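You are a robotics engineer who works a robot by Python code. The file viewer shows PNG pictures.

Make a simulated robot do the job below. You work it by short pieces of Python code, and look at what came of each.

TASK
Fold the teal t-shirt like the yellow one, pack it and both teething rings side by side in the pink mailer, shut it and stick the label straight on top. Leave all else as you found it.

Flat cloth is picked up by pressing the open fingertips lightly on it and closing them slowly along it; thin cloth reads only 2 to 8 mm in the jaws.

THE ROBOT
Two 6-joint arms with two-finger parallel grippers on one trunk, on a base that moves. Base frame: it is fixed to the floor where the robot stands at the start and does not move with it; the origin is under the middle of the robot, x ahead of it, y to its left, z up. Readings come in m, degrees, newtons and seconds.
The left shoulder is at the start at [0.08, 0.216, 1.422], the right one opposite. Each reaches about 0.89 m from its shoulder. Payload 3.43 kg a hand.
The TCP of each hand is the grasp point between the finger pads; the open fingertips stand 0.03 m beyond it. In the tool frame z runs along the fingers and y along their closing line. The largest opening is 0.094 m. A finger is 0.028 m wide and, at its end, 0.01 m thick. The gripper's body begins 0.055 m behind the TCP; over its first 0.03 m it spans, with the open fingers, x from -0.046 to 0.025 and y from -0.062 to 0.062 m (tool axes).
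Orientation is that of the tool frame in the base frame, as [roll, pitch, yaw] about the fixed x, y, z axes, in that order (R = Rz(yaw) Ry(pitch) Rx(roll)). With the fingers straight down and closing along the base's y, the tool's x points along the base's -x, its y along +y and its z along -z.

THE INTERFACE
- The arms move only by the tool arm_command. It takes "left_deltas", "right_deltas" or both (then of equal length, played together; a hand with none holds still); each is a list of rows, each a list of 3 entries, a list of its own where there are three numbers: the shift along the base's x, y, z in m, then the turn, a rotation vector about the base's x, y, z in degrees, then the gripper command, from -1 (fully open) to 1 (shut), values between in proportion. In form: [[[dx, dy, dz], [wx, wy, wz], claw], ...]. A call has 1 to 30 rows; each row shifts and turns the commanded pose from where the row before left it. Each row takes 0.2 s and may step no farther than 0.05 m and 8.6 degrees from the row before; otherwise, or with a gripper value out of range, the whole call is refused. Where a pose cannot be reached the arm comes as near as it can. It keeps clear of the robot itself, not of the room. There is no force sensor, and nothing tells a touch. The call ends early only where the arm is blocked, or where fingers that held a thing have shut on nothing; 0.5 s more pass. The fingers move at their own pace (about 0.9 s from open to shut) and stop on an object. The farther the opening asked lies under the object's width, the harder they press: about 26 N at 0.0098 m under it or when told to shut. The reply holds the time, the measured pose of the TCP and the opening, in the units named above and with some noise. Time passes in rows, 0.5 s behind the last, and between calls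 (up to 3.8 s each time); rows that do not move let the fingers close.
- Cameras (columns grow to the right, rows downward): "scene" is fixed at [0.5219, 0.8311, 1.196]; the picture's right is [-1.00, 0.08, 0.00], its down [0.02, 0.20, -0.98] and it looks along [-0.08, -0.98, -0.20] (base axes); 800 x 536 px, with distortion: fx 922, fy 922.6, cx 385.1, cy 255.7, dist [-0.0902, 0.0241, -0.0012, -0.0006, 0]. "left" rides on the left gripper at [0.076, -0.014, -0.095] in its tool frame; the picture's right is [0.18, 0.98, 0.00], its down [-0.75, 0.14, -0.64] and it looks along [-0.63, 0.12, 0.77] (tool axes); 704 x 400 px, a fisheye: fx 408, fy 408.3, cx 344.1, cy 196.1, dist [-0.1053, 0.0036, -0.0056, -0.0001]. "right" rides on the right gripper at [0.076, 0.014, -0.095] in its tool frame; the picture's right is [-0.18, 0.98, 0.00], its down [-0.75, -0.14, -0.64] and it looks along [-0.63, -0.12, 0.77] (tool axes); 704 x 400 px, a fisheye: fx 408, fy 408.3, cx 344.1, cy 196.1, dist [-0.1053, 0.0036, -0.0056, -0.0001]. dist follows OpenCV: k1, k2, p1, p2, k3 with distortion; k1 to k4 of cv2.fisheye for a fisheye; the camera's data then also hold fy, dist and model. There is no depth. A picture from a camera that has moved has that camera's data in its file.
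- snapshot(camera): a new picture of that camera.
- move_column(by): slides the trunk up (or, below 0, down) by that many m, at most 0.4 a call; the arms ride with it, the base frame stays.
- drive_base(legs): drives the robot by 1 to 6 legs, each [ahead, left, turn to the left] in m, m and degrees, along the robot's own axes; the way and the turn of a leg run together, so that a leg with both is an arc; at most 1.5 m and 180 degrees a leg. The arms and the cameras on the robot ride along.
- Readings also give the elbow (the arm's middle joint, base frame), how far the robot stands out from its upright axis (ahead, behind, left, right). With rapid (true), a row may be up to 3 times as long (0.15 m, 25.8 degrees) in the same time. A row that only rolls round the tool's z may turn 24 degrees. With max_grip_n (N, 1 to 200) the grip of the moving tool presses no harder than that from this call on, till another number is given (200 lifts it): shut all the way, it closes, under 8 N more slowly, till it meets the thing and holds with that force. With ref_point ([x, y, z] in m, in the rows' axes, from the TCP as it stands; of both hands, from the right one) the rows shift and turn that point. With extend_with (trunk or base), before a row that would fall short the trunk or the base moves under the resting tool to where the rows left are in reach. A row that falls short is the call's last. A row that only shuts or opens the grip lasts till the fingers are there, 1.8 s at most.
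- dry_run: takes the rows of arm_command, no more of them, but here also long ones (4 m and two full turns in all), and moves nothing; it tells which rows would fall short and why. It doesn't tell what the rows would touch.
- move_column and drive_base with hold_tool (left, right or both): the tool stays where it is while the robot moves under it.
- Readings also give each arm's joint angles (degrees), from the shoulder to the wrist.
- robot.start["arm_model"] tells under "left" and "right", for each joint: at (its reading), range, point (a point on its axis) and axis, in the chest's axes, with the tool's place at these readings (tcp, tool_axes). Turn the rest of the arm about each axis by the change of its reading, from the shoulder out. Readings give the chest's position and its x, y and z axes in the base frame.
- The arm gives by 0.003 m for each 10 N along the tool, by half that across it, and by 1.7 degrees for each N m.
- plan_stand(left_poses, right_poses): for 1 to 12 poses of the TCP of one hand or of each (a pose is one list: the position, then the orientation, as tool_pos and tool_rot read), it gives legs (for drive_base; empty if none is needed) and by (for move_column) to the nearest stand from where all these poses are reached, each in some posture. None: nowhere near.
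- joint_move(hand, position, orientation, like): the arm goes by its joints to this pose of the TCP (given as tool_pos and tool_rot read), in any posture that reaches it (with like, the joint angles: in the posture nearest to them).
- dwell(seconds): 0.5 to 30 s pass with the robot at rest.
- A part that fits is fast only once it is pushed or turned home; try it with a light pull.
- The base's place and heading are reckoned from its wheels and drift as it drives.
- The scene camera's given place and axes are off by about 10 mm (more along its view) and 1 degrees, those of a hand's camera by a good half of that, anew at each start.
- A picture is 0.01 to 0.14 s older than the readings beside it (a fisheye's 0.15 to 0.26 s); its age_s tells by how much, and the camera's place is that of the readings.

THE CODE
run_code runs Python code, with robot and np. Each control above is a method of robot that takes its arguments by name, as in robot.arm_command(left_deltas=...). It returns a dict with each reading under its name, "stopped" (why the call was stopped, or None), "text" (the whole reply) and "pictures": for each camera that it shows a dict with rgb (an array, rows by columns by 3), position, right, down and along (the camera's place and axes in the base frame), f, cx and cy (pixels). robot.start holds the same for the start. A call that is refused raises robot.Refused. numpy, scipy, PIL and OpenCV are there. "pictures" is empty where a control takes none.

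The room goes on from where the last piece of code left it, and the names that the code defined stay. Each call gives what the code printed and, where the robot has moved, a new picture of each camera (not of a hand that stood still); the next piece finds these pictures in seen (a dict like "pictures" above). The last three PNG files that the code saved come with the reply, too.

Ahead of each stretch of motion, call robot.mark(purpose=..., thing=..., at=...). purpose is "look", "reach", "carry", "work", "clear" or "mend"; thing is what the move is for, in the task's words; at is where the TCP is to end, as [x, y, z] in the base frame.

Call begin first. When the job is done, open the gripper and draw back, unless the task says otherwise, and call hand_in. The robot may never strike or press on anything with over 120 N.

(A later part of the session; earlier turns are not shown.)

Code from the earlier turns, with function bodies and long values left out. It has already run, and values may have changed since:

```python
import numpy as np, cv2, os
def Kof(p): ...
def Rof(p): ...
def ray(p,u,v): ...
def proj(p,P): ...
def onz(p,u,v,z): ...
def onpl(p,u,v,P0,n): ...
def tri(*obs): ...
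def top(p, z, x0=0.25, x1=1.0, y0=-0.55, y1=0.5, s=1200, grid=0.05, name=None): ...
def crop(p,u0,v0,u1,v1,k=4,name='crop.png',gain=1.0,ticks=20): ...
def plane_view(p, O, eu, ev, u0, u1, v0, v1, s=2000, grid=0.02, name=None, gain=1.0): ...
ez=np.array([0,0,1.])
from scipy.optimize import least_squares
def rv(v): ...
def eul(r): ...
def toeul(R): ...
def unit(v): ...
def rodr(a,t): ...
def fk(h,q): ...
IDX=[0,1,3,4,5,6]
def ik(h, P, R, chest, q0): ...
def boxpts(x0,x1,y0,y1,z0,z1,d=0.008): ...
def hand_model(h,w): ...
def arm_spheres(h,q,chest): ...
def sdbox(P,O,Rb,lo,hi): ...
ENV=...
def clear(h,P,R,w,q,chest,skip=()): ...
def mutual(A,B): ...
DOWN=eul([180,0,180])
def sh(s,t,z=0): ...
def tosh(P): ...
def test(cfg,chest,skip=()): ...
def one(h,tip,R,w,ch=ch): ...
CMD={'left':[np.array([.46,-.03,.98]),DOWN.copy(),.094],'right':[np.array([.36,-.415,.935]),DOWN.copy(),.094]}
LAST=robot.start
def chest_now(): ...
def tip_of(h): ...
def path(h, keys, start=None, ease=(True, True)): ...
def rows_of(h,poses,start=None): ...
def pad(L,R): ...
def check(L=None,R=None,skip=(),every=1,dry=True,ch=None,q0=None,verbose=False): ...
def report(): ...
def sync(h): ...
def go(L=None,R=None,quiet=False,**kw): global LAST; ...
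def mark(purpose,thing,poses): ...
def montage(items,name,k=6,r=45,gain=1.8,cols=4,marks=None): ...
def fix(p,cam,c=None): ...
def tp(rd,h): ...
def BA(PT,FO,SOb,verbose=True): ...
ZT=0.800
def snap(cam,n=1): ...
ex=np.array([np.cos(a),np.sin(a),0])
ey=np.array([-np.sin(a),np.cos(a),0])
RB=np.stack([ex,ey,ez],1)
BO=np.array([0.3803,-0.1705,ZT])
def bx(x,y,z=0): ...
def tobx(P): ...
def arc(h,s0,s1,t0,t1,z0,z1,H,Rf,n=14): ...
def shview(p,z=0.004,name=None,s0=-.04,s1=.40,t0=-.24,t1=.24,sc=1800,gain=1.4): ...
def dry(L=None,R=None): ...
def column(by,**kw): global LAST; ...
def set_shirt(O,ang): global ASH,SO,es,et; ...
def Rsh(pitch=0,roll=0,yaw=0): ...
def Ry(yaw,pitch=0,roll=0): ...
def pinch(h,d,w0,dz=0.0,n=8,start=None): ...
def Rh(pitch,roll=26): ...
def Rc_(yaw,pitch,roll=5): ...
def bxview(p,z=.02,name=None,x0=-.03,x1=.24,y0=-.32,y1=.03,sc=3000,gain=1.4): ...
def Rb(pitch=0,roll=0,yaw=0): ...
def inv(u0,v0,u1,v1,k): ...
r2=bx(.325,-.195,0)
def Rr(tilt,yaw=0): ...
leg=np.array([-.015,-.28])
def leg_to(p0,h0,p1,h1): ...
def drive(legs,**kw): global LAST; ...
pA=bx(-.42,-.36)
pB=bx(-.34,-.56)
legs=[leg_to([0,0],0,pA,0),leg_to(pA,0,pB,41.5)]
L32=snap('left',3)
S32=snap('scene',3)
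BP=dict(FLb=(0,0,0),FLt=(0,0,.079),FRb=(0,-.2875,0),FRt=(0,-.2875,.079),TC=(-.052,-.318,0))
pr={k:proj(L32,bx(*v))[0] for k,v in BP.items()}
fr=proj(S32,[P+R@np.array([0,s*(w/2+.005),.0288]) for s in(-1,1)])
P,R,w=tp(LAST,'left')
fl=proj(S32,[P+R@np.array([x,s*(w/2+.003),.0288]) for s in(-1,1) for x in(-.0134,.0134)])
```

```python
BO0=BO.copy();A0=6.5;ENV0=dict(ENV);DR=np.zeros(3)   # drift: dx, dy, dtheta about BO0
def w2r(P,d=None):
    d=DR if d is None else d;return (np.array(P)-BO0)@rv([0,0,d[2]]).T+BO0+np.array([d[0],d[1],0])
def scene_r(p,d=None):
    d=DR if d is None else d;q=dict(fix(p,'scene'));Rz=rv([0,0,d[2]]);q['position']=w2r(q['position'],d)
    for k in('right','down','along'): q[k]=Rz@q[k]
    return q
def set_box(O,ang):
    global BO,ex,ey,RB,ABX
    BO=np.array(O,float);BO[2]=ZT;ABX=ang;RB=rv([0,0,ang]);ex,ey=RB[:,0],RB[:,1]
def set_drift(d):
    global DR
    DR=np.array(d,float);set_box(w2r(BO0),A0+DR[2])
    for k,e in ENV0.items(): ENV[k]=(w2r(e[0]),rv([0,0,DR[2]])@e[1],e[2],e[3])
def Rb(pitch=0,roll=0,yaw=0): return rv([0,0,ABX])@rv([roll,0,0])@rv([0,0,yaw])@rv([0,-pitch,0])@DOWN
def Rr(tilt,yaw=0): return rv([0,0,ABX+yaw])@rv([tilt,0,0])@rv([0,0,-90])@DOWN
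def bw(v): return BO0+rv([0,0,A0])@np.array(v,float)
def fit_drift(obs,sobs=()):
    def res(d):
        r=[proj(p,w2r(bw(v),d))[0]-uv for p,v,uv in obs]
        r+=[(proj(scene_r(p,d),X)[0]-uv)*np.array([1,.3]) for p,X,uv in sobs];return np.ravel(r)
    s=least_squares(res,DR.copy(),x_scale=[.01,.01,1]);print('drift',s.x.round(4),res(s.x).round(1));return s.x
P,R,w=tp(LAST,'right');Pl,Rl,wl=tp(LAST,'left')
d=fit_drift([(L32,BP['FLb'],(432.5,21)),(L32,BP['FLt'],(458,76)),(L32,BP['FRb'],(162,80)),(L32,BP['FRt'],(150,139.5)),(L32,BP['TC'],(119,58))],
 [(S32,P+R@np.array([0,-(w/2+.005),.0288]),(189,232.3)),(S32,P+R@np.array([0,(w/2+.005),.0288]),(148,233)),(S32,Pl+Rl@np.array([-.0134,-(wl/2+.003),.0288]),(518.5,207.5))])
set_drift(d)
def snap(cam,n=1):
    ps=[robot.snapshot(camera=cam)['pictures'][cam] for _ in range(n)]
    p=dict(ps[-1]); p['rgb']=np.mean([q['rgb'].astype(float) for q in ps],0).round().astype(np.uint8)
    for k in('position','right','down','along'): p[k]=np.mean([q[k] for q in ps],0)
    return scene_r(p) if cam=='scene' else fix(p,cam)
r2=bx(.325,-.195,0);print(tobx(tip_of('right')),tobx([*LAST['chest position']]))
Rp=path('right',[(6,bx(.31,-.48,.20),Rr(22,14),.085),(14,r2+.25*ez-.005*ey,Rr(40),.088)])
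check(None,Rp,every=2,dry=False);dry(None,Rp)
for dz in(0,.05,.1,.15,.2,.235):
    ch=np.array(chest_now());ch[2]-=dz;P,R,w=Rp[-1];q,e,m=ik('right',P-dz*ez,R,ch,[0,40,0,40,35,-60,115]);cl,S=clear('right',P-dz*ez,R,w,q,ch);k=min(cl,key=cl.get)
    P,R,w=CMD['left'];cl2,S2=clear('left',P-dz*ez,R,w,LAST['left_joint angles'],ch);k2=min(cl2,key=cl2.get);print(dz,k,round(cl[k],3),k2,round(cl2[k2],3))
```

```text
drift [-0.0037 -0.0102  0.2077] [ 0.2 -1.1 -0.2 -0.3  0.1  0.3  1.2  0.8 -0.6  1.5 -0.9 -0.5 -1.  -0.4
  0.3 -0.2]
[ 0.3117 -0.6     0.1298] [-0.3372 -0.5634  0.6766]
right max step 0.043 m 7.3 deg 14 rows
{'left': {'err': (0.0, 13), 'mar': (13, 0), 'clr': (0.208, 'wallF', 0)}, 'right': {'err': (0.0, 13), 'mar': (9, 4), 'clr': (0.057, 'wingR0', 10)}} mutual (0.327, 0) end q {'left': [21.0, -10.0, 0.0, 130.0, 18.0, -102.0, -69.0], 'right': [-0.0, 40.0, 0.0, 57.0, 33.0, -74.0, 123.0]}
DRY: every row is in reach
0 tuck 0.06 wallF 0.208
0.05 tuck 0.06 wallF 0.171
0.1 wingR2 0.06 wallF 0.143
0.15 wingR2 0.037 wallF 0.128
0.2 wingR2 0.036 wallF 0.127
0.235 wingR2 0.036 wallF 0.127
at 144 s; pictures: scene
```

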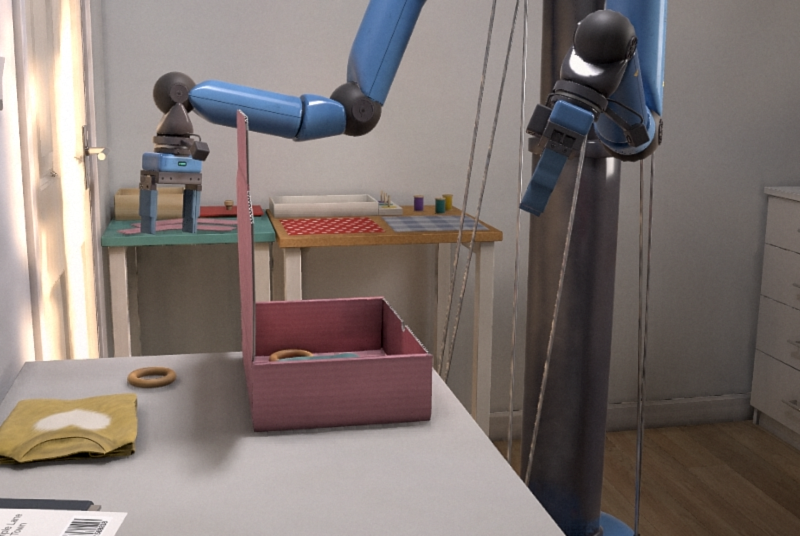

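```python
robot.mark(purpose='reach',thing='teething ring',at=[float(x) for x in Rp[-1][0]-.19*ez])
if go(None,Rp): column(-0.19)
R33=snap('right',3);S33=snap('scene',2)
plane_view(R33,r2+.006*ez,-ey,ex,-.08,.08,-.08,.08,s=5000,grid=.01,name='a.png');
```

```text
left tip [ 0.2384 -0.2979  1.03  ] err mm [-0.3  0.3  0. ] deg [-0.1  0.  -0. ] w 0.0601 q [21.0, -9.7, 0.0, 130.2, 18.5, -101.9, -69.4]
right tip [ 0.7223 -0.3408  1.0502] err mm [-0.4  0.5  0.1] deg [0.1 0.2 0. ] w 0.0874 q [-0.3, 40.4, 0.0, 57.3, 32.9, -74.3, 123.4]
t 147.1 chest [0.1071, -0.7793, 1.4766] stopped None
left tip [ 0.2381 -0.2979  0.8409] err mm [0. 0. 0.] deg [0. 0. 0.] w 0.0601 q [21.0, -9.6, 0.0, 130.3, 18.6, -102.0, -69.4]
right tip [ 0.7223 -0.3406  0.8612] err mm [0. 0. 0.] deg [0. 0. 0.] w 0.0874 q [-0.4, 40.4, 0.0, 57.3, 32.9, -74.3, 123.4]
t 149.9 chest [0.1067, -0.7794, 1.2867] stopped None
at 150 s; pictures: scene, right, left, a.png
```

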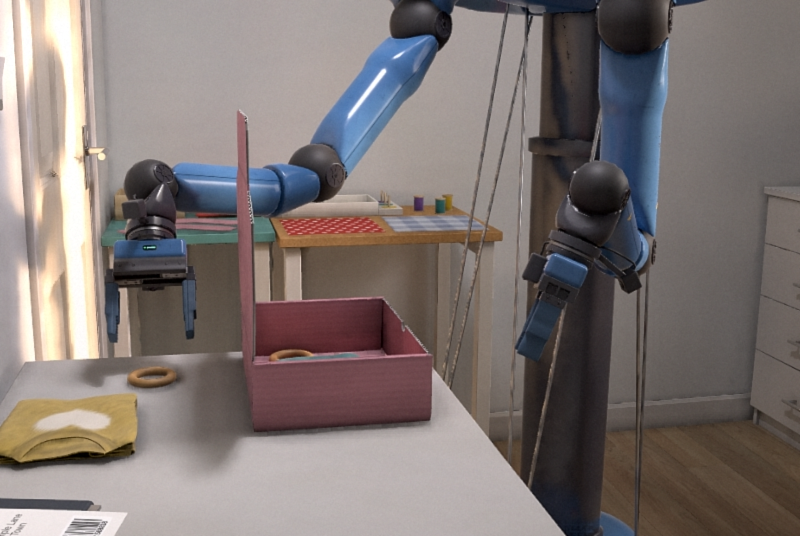

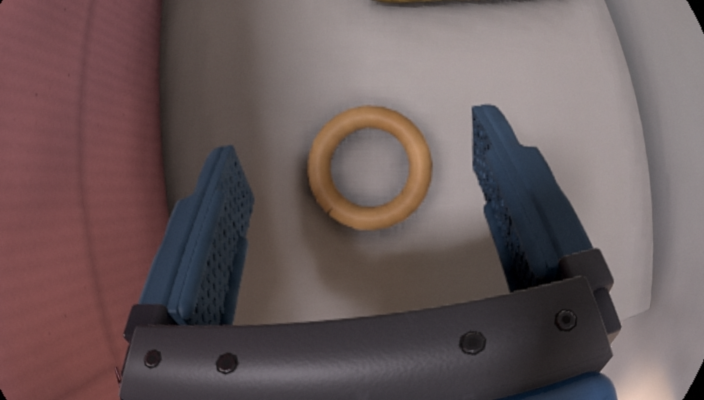

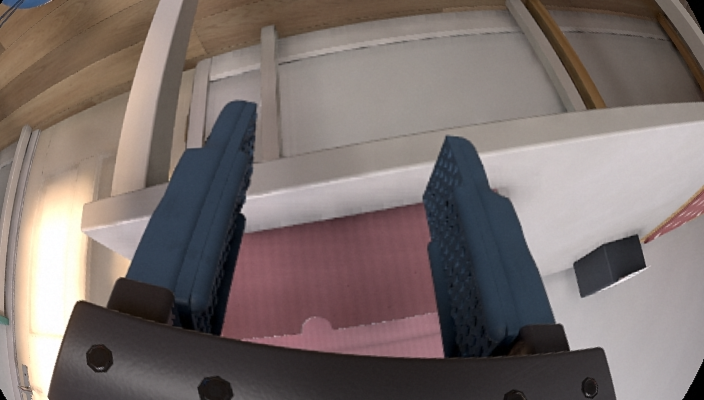

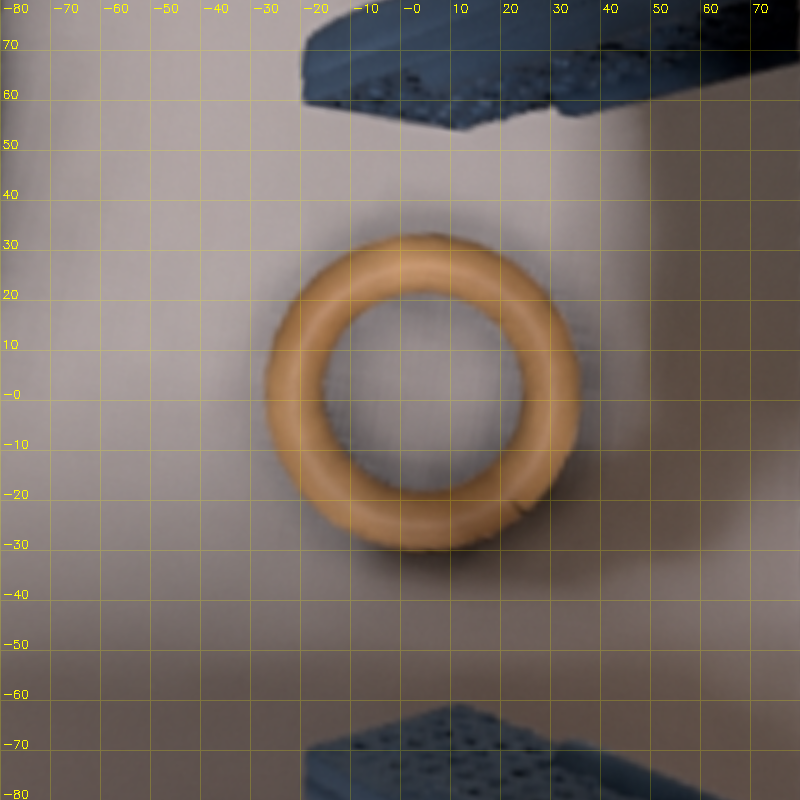

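```python
r2c=r2+.0015*ex-.0045*ey;tg=r2c+.010*ey+.0092*ez
Rp=path('right',[(5,tg+.002*ez,None,.08),(6,tg,None,.074),(10,tg,None,.05),(12,tg,None,.05)])
check(None,Rp,every=3,dry=False)
if dry(None,Rp):
    mark('reach','teething ring',Rp);go(None,Rp)
    if .055<LAST['right_gripper_width']<.066:
        robot.mark(purpose='carry',thing='teething ring',at=[float(x) for x in CMD['right'][0]+.19*ez]);column(0.19)
```

```text
right max step 0.013 m 0.0 deg 12 rows
{'left': {'err': (0.0, 11), 'mar': (13, 0), 'clr': (0.128, 'wallF', 0)}, 'right': {'err': (0.0, 11), 'mar': (40, 6), 'clr': (0.029, 'wingR2', 6)}} mutual (0.327, 0) end q {'left': [21.0, -10.0, 0.0, 130.0, 19.0, -102.0, -69.0], 'right': [-1.0, 44.0, 0.0, 42.0, 35.0, -64.0, 117.0]}
DRY: every row is in reach
left tip [ 0.2382 -0.2978  0.8401] err mm [ 0.1  0.1 -0.8] deg [0.  0.1 0. ] w 0.0601 q [21.0, -9.7, 0.0, 130.2, 18.5, -101.9, -69.4]
right tip [ 0.7227 -0.3311  0.8089] err mm [-0.1 -0.2 -0.2] deg [-0.3  0.   0.3] w 0.0619 q [-1.1, 43.6, 0.0, 42.3, 34.9, -64.3, 117.0]
t 153.1 chest [0.1068, -0.7793, 1.2866] stopped None
left tip [ 0.2383 -0.2975  1.0293] err mm [0. 0. 0.] deg [0. 0. 0.] w 0.0601 q [21.1, -9.7, 0.0, 130.1, 18.5, -101.9, -69.5]
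right tip [ 0.7229 -0.331   0.9978] err mm [0. 0. 0.] deg [0. 0. 0.] w 0.0619 q [-1.1, 43.5, 0.0, 42.2, 34.9, -64.2, 117.0]
t 156.1 chest [0.1072, -0.779, 1.4763] stopped None
at 156 s; pictures: scene, right, left
```

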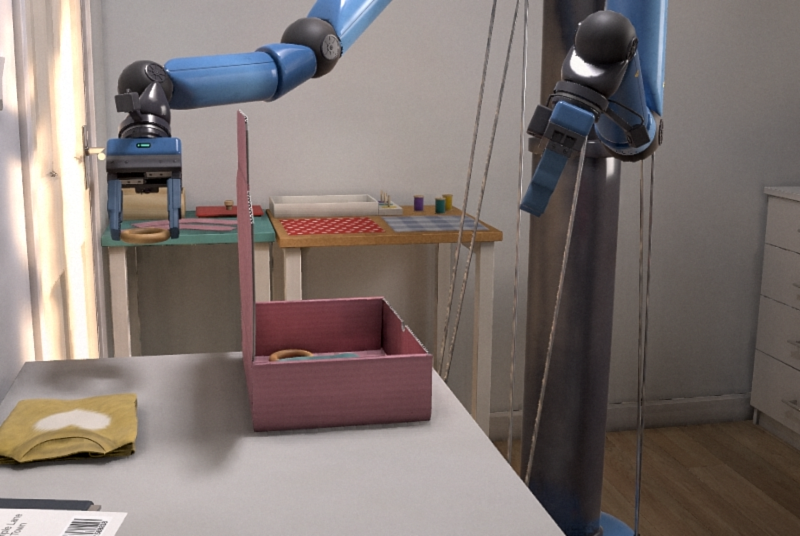

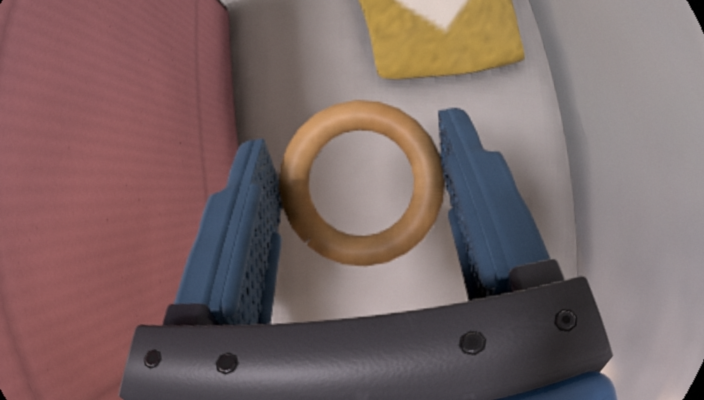

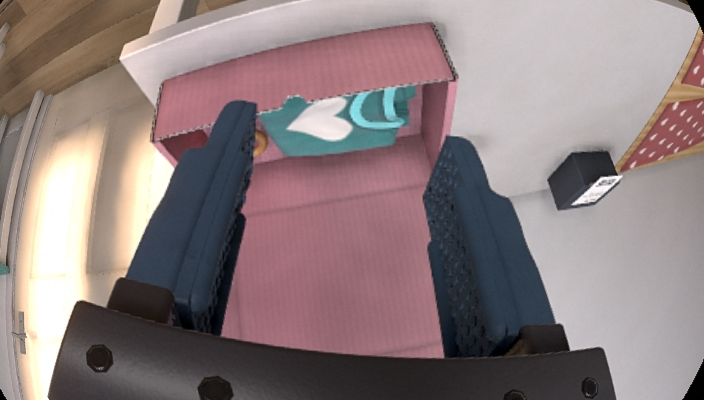

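```python
ENV0['ring1']=(BO0,rv([0,0,A0]),[.108,-.268,0],[.170,-.206,.015]);set_drift(DR)
Rp=path('right',[(7,bx(.315,-.40,.195),Rr(33,0),.05),(11,bx(.21,-.465,.185),Rr(28,0),.05),(15,bx(.09,-.39,.165),Rr(22,0),.05),(20,bx(.062,-.245,.125),Rr(15,0),.05),(24,bx(.06,-.2275,.055),Rr(15,0),.05)])
check(None,Rp,every=1,dry=False)
if dry(None,Rp):
    mark('carry','teething ring',Rp);go(None,Rp)
    R34=snap('right',3);bxview(R34,z=.003,name='b.png',sc=4000,x0=-.02,x1=.22,y0=-.32,y1=-.12,gain=1.6);
```

```text
right max step 0.041 m 1.9 deg 24 rows
{'left': {'err': (0.0, 23), 'mar': (13, 0), 'clr': (0.208, 'wallF', 0)}, 'right': {'err': (0.0, 23), 'mar': (15, 10), 'clr': (0.017, 'wallF', 23)}} mutual (0.183, 21) end q {'left': [21.0, -10.0, 0.0, 130.0, 18.0, -102.0, -69.0], 'right': [-27.0, 17.0, 0.0, 70.0, 7.0, -73.0, 152.0]}
DRY: every row is in reach
left tip [ 0.2381 -0.2977  1.0299] err mm [-0.2 -0.2  0.6] deg [ 0.1 -0.  -0.1] w 0.0601 q [21.1, -9.6, 0.0, 130.2, 18.6, -101.9, -69.5]
right tip [ 0.4628 -0.3996  0.8558] err mm [ 0.1 -0.1  0.7] deg [ 0.3 -0.1 -0. ] w 0.0619 q [-27.3, 16.5, 0.0, 70.0, 7.2, -72.9, 151.4]
t 161.4 chest [0.107, -0.7793, 1.4763] stopped None
at 161 s; pictures: scene, right, b.png
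```

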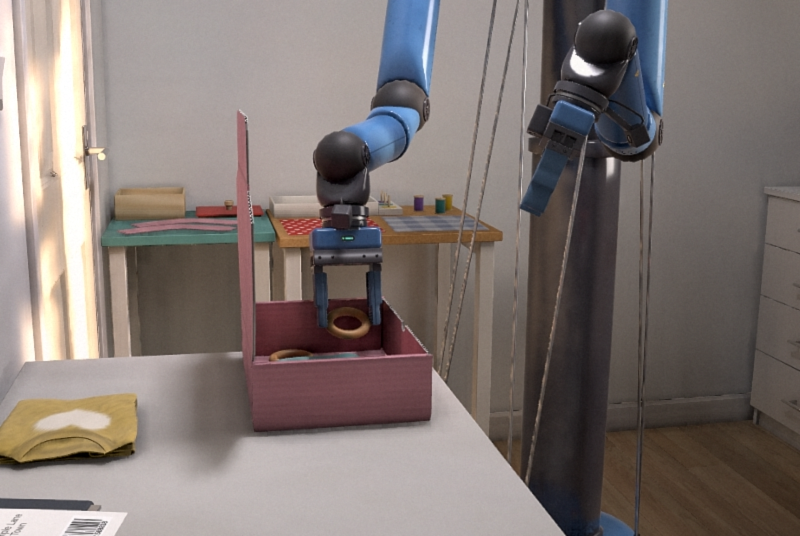

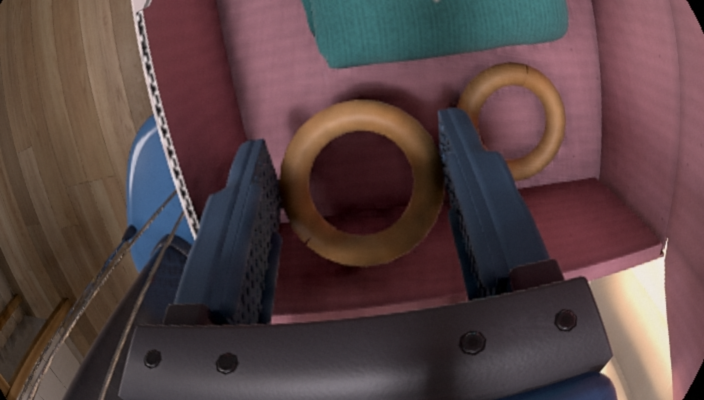

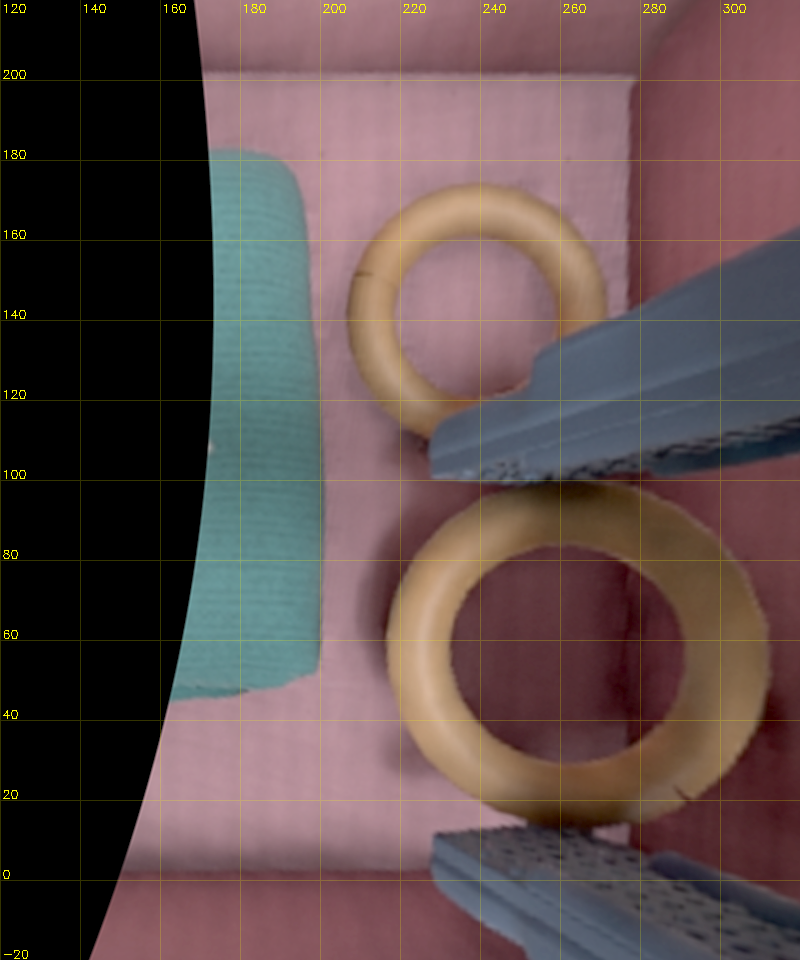

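```python
Rp=path('right',[(4,bx(.061,-.2265,.022),None,.05),(8,bx(.061,-.2265,.0085),None,.05),(9,bx(.061,-.2265,.0085),None,.05),(11,bx(.061,-.2265,.0085),None,.069),(12,bx(.061,-.2265,.0085),None,.069)])
mark('carry','teething ring',Rp);go(None,Rp,max_grip_n=12)
Rp=path('right',[(4,bx(.061,-.235,.05),None,.069),(9,bx(.05,-.25,.14),Rr(12,0),.069)])
mark('clear','teething ring',Rp);go(None,Rp)
R35=snap('right',3);L35=snap('left',2);bxview(R35,z=.008,name='b.png',sc=3000,x0=-.02,x1=.22,y0=-.32,y1=0,gain=1.6);
```

```text
left tip [ 0.238  -0.2976  1.0299] err mm [-0.3 -0.1  0.6] deg [ 0.1 -0.  -0.1] w 0.0601 q [21.1, -9.6, 0.0, 130.2, 18.6, -101.9, -69.5]
right tip [ 0.4637 -0.3988  0.8094] err mm [ 0.1 -0.5  0.8] deg [ 0.3  0.  -0. ] w 0.0691 q [-27.2, 19.1, 0.0, 57.4, 7.7, -63.1, 150.0]
t 164.1 chest [0.1069, -0.7792, 1.4763] stopped None
left tip [ 0.238  -0.2977  1.0298] err mm [-0.3 -0.1  0.5] deg [-0.  -0.  -0.1] w 0.0601 q [21.1, -9.6, 0.0, 130.2, 18.6, -101.9, -69.5]
right tip [ 0.4551 -0.4239  0.941 ] err mm [-0.4 -1.   1. ] deg [ 0.4 -0.1 -0.1] w 0.0691 q [-27.8, 13.4, 0.0, 90.1, 5.5, -92.3, 154.1]
t 166.3 chest [0.1069, -0.7792, 1.4763] stopped None
at 166 s; pictures: scene, right, b.png
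```

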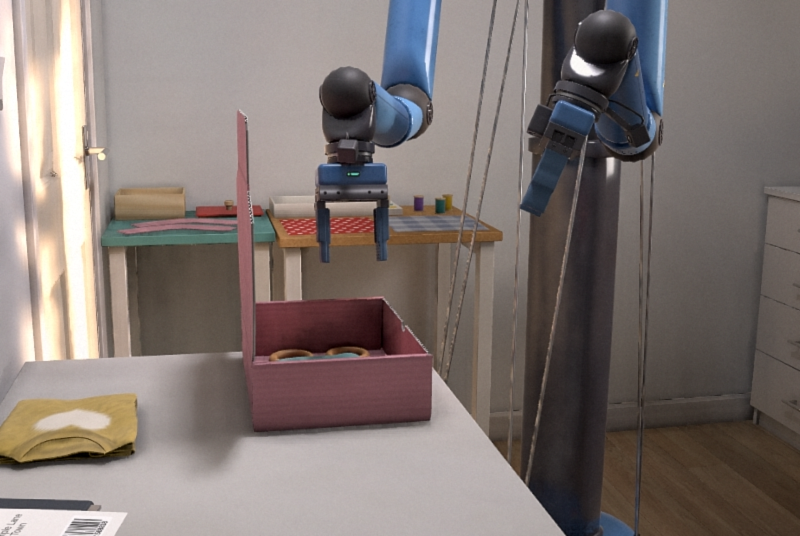

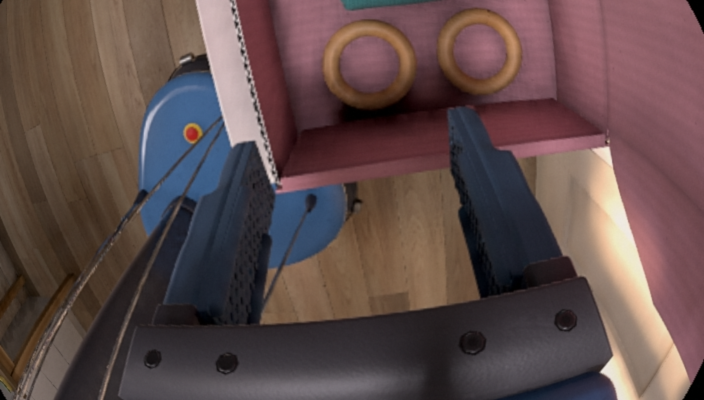

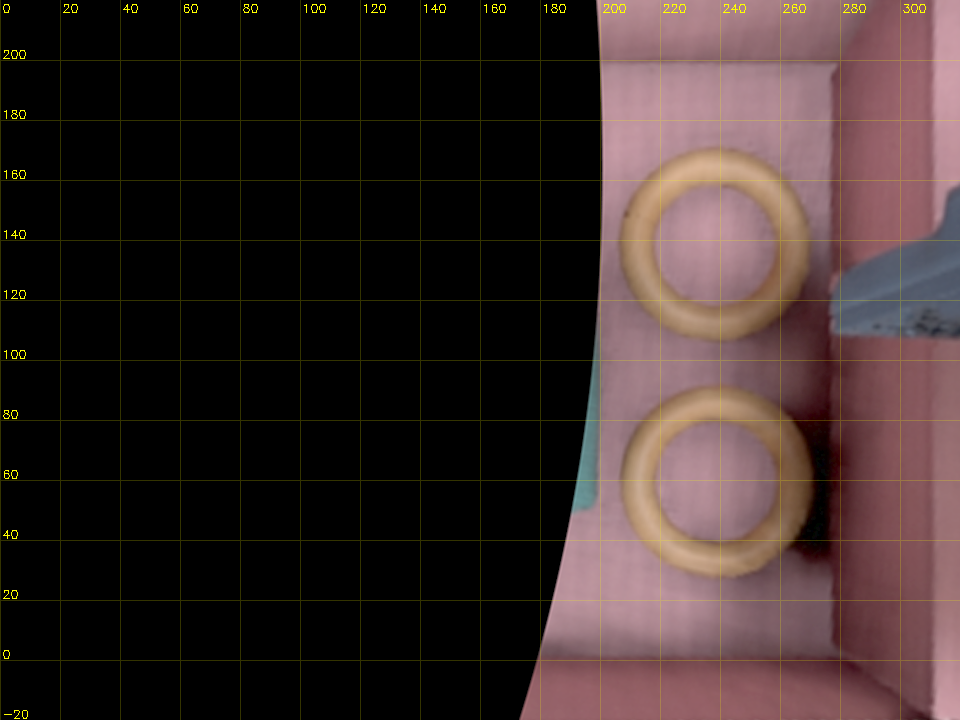

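```python
HX,HZ,LL=.2025,.0785,.1995;YW={'left':-.012,'right':-.2755};SG={'left':1,'right':-1}
def lidax(th):
    t=np.radians(th);return -np.cos(t)*ex+np.sin(t)*ez, -np.sin(t)*ex-np.cos(t)*ez
def lidpt(th,l,y,d=0):
    L_,N=lidax(th);return bx(HX,y,HZ)+l*L_+d*N
def wingax(h,th,ph):
    L_,N=lidax(th);p=np.radians(ph);return L_,np.cos(p)*SG[h]*ey+np.sin(p)*N,-np.sin(p)*SG[h]*ey+np.cos(p)*N
def wingpt(h,th,ph,l,d,m=0):
    L_,W,M=wingax(h,th,ph);return lidpt(th,l,YW[h])+d*W+m*M
def tuckax(th,ps):
    L_,N=lidax(th);p=np.radians(ps);return np.cos(p)*L_+np.sin(p)*N,-np.sin(p)*L_+np.cos(p)*N
def tuckpt(th,ps,r,y,m=0):
    T,M=tuckax(th,ps);return lidpt(th,LL,y)+r*T+m*M
def wingR(h,th,ph,beta):
    L_,W,M=wingax(h,th,ph);b=np.radians(beta);z=-(np.cos(b)*L_+np.sin(b)*W);x=-np.sin(b)*L_+np.cos(b)*W
    return np.stack([x,np.cross(z,x),z],1)
def env_lid(th,pL,pR,ps):
    for k in list(ENV):
        if k.startswith(('wing','lid','tuck','back_')): del ENV[k]
    L_,N=lidax(th);ENV['back_']=(BO,RB,[.2,-.288,0],[.204,0,.079])
    ENV['lid']=(lidpt(th,0,0),np.stack([L_,ey,N],1),[0,-.2755,-.0015],[LL,-.012,.0015])
    T,M=tuckax(th,ps);ENV['tuck']=(lidpt(th,LL,0),np.stack([T,ey,M],1),[0,-.269,-.0015],[.052,-.018,.0015]);ENV['tuck2']=(lidpt(th,LL,0),np.stack([T,ey,M],1),[0,-.26,-.0015],[.07,-.027,.0015])
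    for h,p in(('left',pL),('right',pR)):
        A=np.stack(wingax(h,th,p),1)
        for k,(d,l0,l1) in enumerate(((.032,.006,.188),(.052,.026,.178),(.068,.056,.171))): ENV[f'wing{h[0].upper()}{k}']=(lidpt(th,0,YW[h]),A,[l0,0,-.0015],[l1,d,.0015])
WS={'left':('wingL0','wingL1','wingL2'),'right':('wingR0','wingR1','wingR2')}
def tst(cfg,ch,skip=()):
    SS=[];s=''
    for h,(tip,R,w) in cfg.items():
        P=tip-0.03*R[:,2];best=None
        for q5 in(0,60,-60):
            q,e,m=ik(h,P,R,ch,[0,10,0,90,q5,-70,0])
            if q[5]<0 and (best is None or (e<1e-3,m)>(best[1]<1e-3,best[2])): best=(q,e,m)
        q,e,m=best or (q,e,m);c,S=clear(h,P,R,w,q,ch,skip);k=min(c,key=c.get);SS.append(S)
        s+=f' {h[0]} {q[IDX].round(0).astype(int).tolist()} e{e:.3f} m{m:.0f} {k} {c[k]:.3f} |'
    print(s,round(mutual(*SS),3) if len(SS)==2 else '')
for xb,cz in((-.44,1.40),(-.47,1.36)):
    c=bx(xb,-.144);ch=(c[0],c[1],cz,ABX);print('stand',xb,cz)
    for beta in(40,55):
        for ph in(0,45,90,105):
            env_lid(90,ph,ph,0);print(beta,ph,end='')
            tst({h:(wingpt(h,90,ph,.118,.034),wingR(h,90,ph,beta),.003) for h in('left','right')},ch,WS['left']+WS['right'])
    for ps,pit in((0,35),(60,30),(130,55)):
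        env_lid(90,90,90,ps);print('tuck',ps,end='')
        tst({'left':(wingpt('left',90,90,.118,.034),wingR('left',90,90,55),.003),'right':(tuckpt(90,ps,.052,-.16,-.018),Rb(pit),0)},ch,WS['left'])
    env_lid(20,90,90,108);print('insert',end='')
    tst({'left':(lidpt(20,.15,-.07,-.012),Rb(15,-10),0),'right':(tuckpt(20,108,.035,-.2,-.012),Rb(50,10),0)},ch)
```

```text
stand -0.44 1.4
40 0 l [10, 38, 65, 41, -107, -89] e0.000 m8 lid 0.023 | r [10, 38, 65, 41, -107, -89] e0.000 m8 lid 0.023 | 0.31
40 45 l [6, 16, 102, 30, -90, -44] e0.000 m25 lid 0.022 | r [6, 16, 102, 30, -90, -44] e0.000 m25 lid 0.022 | 0.287
40 90 l [-13, 9, 111, -8, -81, 11] e0.000 m34 lid 0.022 | r [-13, 9, 111, -8, -81, 11] e0.000 m34 lid 0.022 | 0.147
40 105 l [-19, 12, 107, -21, -85, 29] e0.000 m30 lid 0.018 | r [-19, 12, 107, -21, -85, 29] e0.000 m30 lid 0.018 | 0.08
55 0 l [14, 40, 54, 55, -104, -95] e0.000 m11 lid 0.026 | r [14, 40, 54, 55, -104, -95] e0.000 m11 lid 0.026 | 0.315
55 45 l [11, 10, 101, 44, -77, -52] e0.000 m38 lid 0.025 | r [11, 10, 101, 44, -77, -52] e0.000 m38 lid 0.025 | 0.291
55 90 l [-14, 1, 113, -13, -60, 15] e0.000 m34 lid 0.024 | r [-14, 1, 113, -13, -60, 15] e0.000 m34 lid 0.024 | 0.147
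55 105 l [-22, 4, 108, -33, -68, 37] e0.000 m39 lid 0.021 | r [-23, 5, 108, -33, -68, 37] e0.000 m39 lid 0.021 | 0.068
tuck 0 l [-14, 1, 113, -13, -60, 15] e0.000 m34 lid 0.024 | r [-24, 35, 100, -14, -102, 17] e0.000 m13 tuck2 -0.001 | 0.099
tuck 60 l [-14, 1, 113, -13, -60, 15] e0.000 m34 lid 0.024 | r [-26, 31, 108, -14, -111, 18] e0.000 m4 tuck2 0.004 | 0.094
tuck 130 l [-14, 1, 113, -13, -60, 15] e0.000 m34 tuck2 0.004 | r [-32, 9, 115, -27, -75, 27] e0.000 m32 tuck2 0.013 | 0.032
insert l [-16, 7, 111, 5, -101, 19] e0.000 m14 lid 0.001 | r [-36, -21, 120, -26, -55, 47] e0.000 m27 tuck 0.002 | 0.081
stand -0.47 1.36
40 0 l [10, 46, 59, 42, -107, -88] e0.000 m8 lid 0.023 | r [10, 46, 59, 42, -107, -88] e0.000 m8 lid 0.023 | 0.31
40 45 l [6, 23, 99, 30, -93, -41] e0.000 m22 lid 0.022 | r [6, 23, 99, 30, -93, -41] e0.000 m22 lid 0.022 | 0.287
40 90 l [-12, 16, 109, -7, -86, 9] e0.000 m29 lid 0.022 | r [-12, 16, 109, -7, -86, 9] e0.000 m29 lid 0.022 | 0.147
40 105 l [-18, 19, 106, -20, -89, 26] e0.000 m26 lid 0.018 | r [-18, 19, 106, -20, -89, 27] e0.000 m26 lid 0.018 | 0.08
55 0 l [14, 47, 48, 55, -104, -94] e0.000 m11 lid 0.026 | r [14, 47, 48, 55, -104, -94] e0.000 m11 lid 0.026 | 0.315
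55 45 l [10, 16, 100, 43, -80, -48] e0.000 m35 lid 0.025 | r [10, 16, 100, 43, -80, -48] e0.000 m35 lid 0.025 | 0.291
55 90 l [-13, 7, 113, -12, -66, 12] e0.000 m34 lid 0.024 | r [-13, 7, 113, -12, -66, 12] e0.000 m34 lid 0.024 | 0.147
55 105 l [-21, 11, 108, -30, -72, 33] e0.000 m39 lid 0.021 | r [-21, 11, 108, -30, -72, 33] e0.000 m39 lid 0.021 | 0.068
tuck 0 l [-13, 7, 113, -12, -66, 12] e0.000 m34 lid 0.024 | r [-23, 42, 94, -13, -103, 16] e0.000 m12 tuck2 -0.001 | 0.099
tuck 60 l [-13, 7, 113, -12, -66, 12] e0.000 m34 lid 0.024 | r [-24, 38, 103, -13, -113, 16] e0.000 m2 tuck2 0.004 | 0.094
tuck 130 l [-13, 7, 113, -12, -66, 12] e0.000 m34 tuck2 0.004 | r [-30, 16, 114, -24, -79, 23] e0.000 m33 tuck2 0.013 | 0.032
insert l [-15, 14, 110, 6, -107, 18] e0.000 m8 lid 0.001 | r [-32, -16, 123, -21, -61, 39] e0.000 m24 tuck 0.002 | 0.081
at 166 s; pictures: none, as the robot has not moved
```

```python
env_lid(90,0,0,0)
x,y,hd=LAST['robot x, y, heading'];hd=chest_now()[3]
pA=bx(-.44,-.36);pB=bx(-.45,-.144)
legs=[leg_to([x,y],hd,pA,ABX),leg_to(pA,ABX,pB,ABX)];print(legs)
robot.mark(purpose='reach',thing='pink mailer',at=[float(v) for v in bx(.047,-.114,.17)]);drive(legs)
L36=snap('left',3);R36=snap('right',3);S36=snap('scene',3)
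print(tobx(LAST['chest position']),chest_now()[3]-ABX)
```

```text
[[-0.0363, 0.2277, -35.51], [-0.01, 0.216, 0.0]]
left tip [ 0.3272 -0.0596  1.0296] err mm [0. 0. 0.] deg [0. 0. 0.] w 0.0601 q [21.1, -9.6, 0.0, 130.2, 18.6, -101.9, -69.5]
right tip [ 0.4333 -0.2875  0.9405] err mm [0. 0. 0.] deg [0. 0. 0.] w 0.0691 q [-27.8, 13.7, 0.0, 89.7, 5.3, -92.4, 154.1]
t 170.5 chest [-0.0565, -0.3785, 1.4763] stopped None
[-0.0537, -0.3818, 7.2] (-0.0565, -0.3785, 1.4763, np.float64(7.226637263731748))
[-0.4532 -0.1459  0.6763] 0.5189446170316874
at 170 s; pictures: scene, right, left
```

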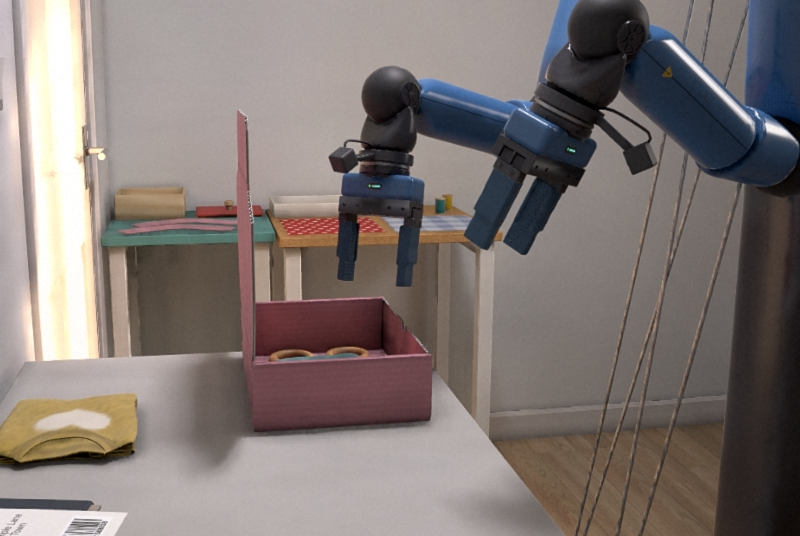

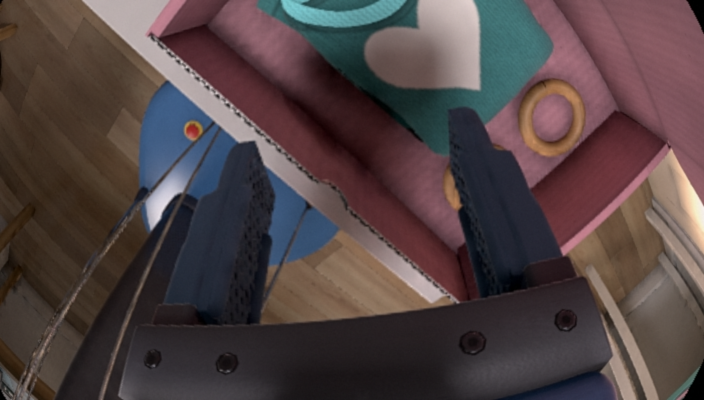

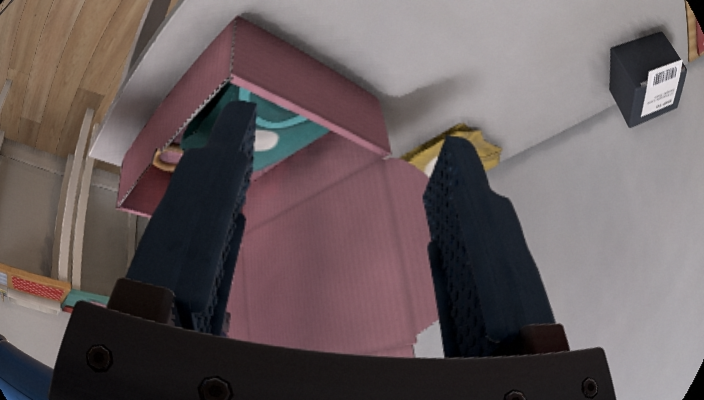

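```python
import inspect
L37=snap('left',4);R37=snap('right',4);S37=snap('scene',4)
crop(L37,0,0,704,400,2,'a.png',1.3,50);crop(R37,0,0,704,400,2,'b.png',1.3,50);crop(S37,0,0,800,536,2,'c.png',1.2,50)
for nm,p in(('L',L37),('R',R37),('S',S37)):
    print(nm,{k:proj(p,bx(*v))[0].round(1).tolist() for k,v in list(BP.items())+[('BLt',(.203,0,.079)),('BRt',(.203,-.2875,.079))]})
```

```text
L {'FLb': [236.3, 18.3], 'FLt': [231.0, 77.8], 'FRb': [123.7, 158.9], 'FRt': [116.9, 210.2], 'TC': [88.4, 159.2], 'BLt': [388.7, 155.9], 'BRt': [238.1, 240.1]}
R {'FLb': [203.6, 24.1], 'FLt': [153.5, 36.7], 'FRb': [460.9, 261.7], 'FRt': [479.5, 324.4], 'TC': [435.7, 309.7], 'BLt': [411.8, -185.4], 'BRt': [672.5, 154.5]}
S {'FLb': [429.3, 420.6], 'FLt': [430.4, 356.0], 'FRb': [382.1, 349.1], 'FRt': [382.4, 296.8], 'TC': [412.0, 341.4], 'BLt': [252.6, 365.6], 'BRt': [241.0, 302.7]}
at 170 s; pictures: a.png, b.png, c.png
```

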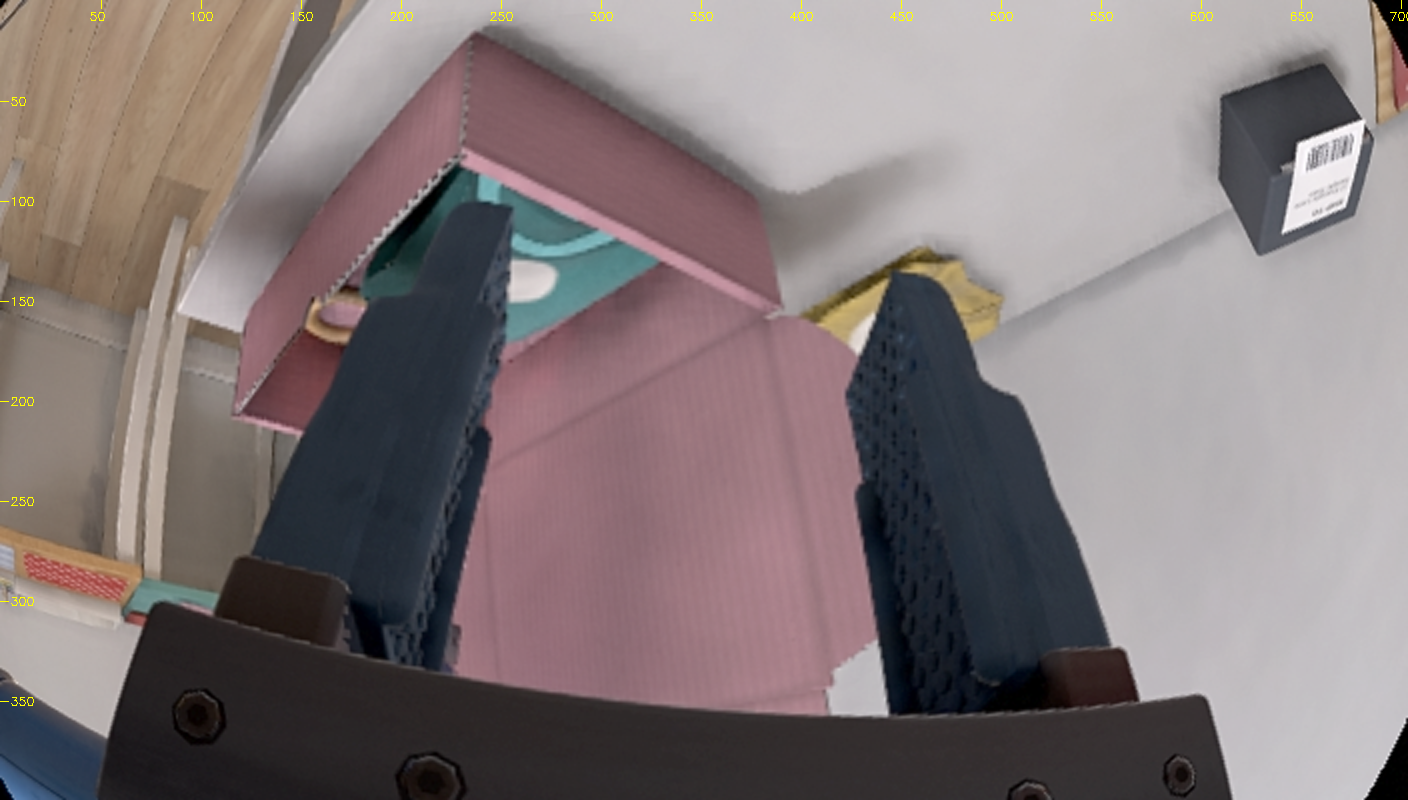

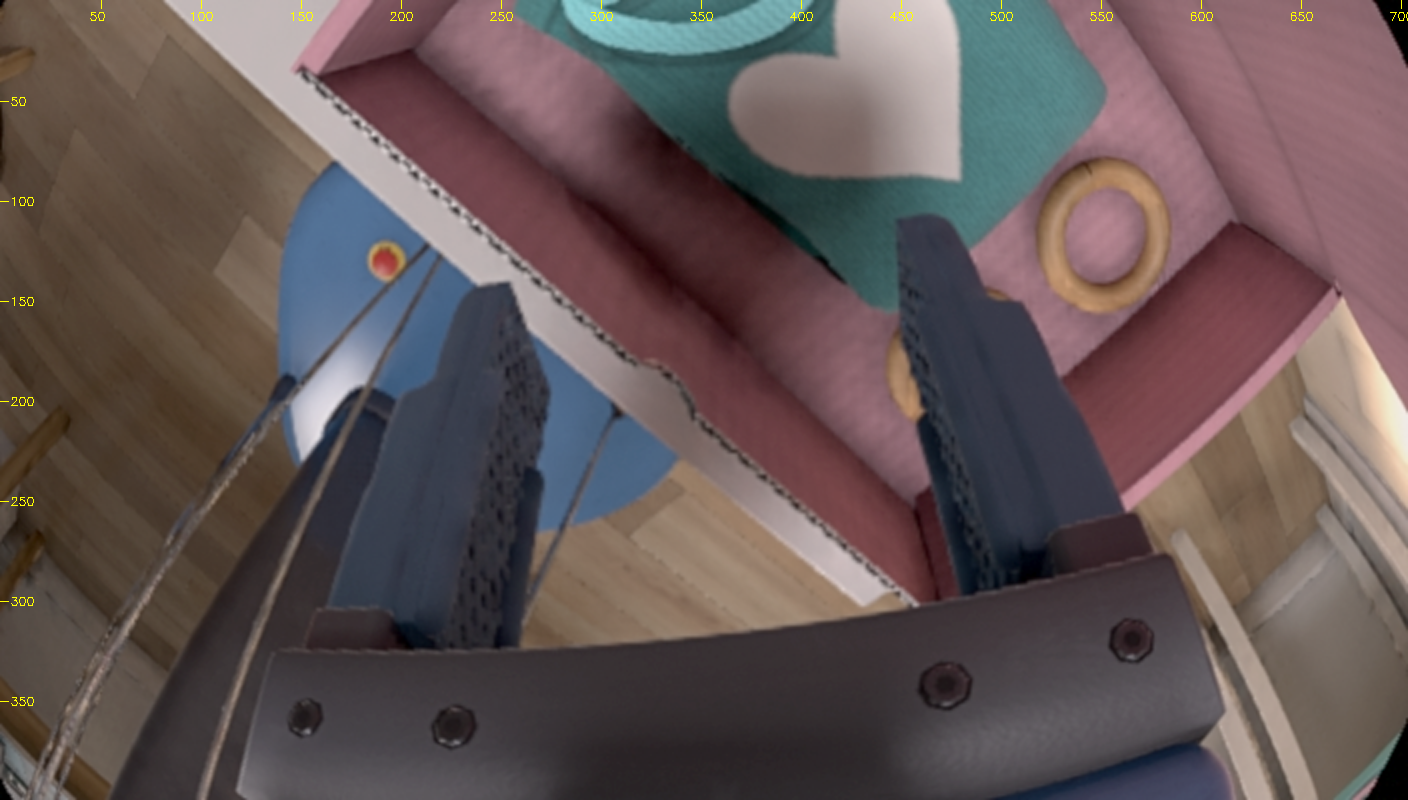

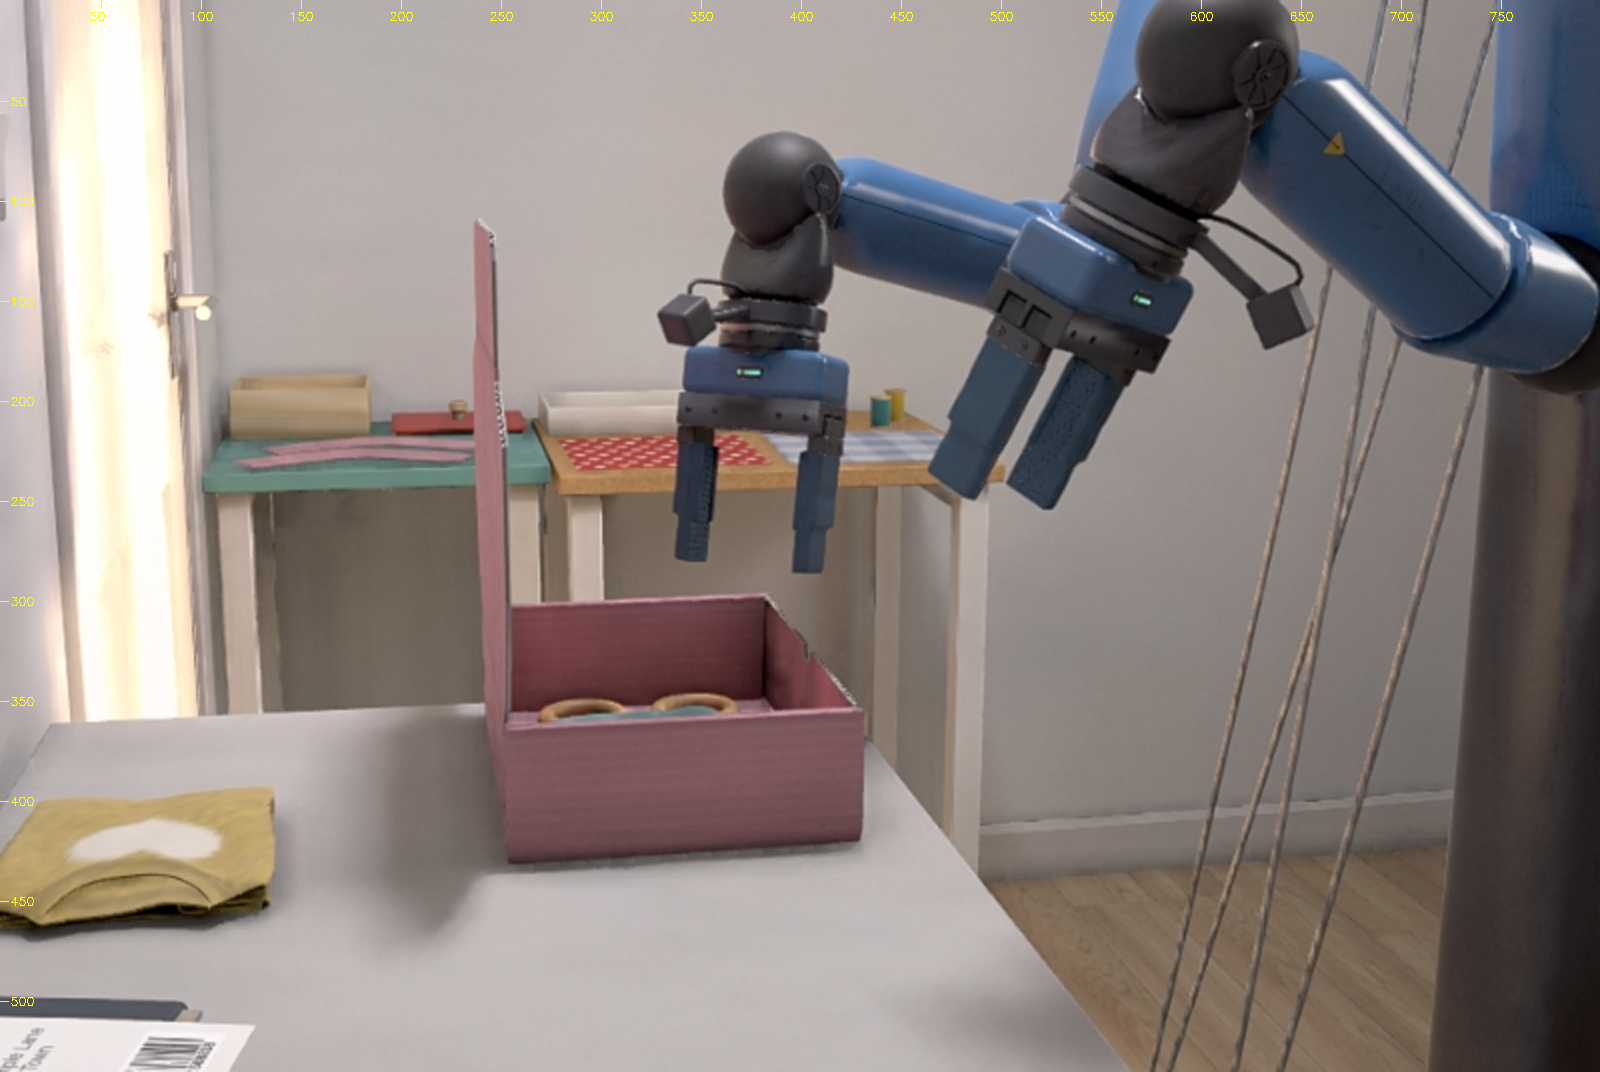

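```python
BP['BLt']=(.203,0,.079);BP['BRt']=(.203,-.2875,.079)
it=[(L37,'FLb'),(L37,'FLt'),(L37,'FRt'),(L37,'BLt'),(L37,'TC'),(R37,'FLt'),(R37,'BRt'),(R37,'TC')]
montage([(p,*proj(p,bx(*BP[k]))[0]) for p,k in it],'a.png',k=8,r=22,gain=1.4,marks=[[proj(p,bx(*BP[k]))[0]] for p,k in it])
print(list(ENV))
```

```text
['table', 'wallL', 'wallR', 'wallF', 'printer', 'backwall', 'label', 'yellow', 'ring1', 'back_', 'lid', 'tuck', 'tuck2', 'wingL0', 'wingL1', 'wingL2', 'wingR0', 'wingR1', 'wingR2']
at 170 s; pictures: a.png
```

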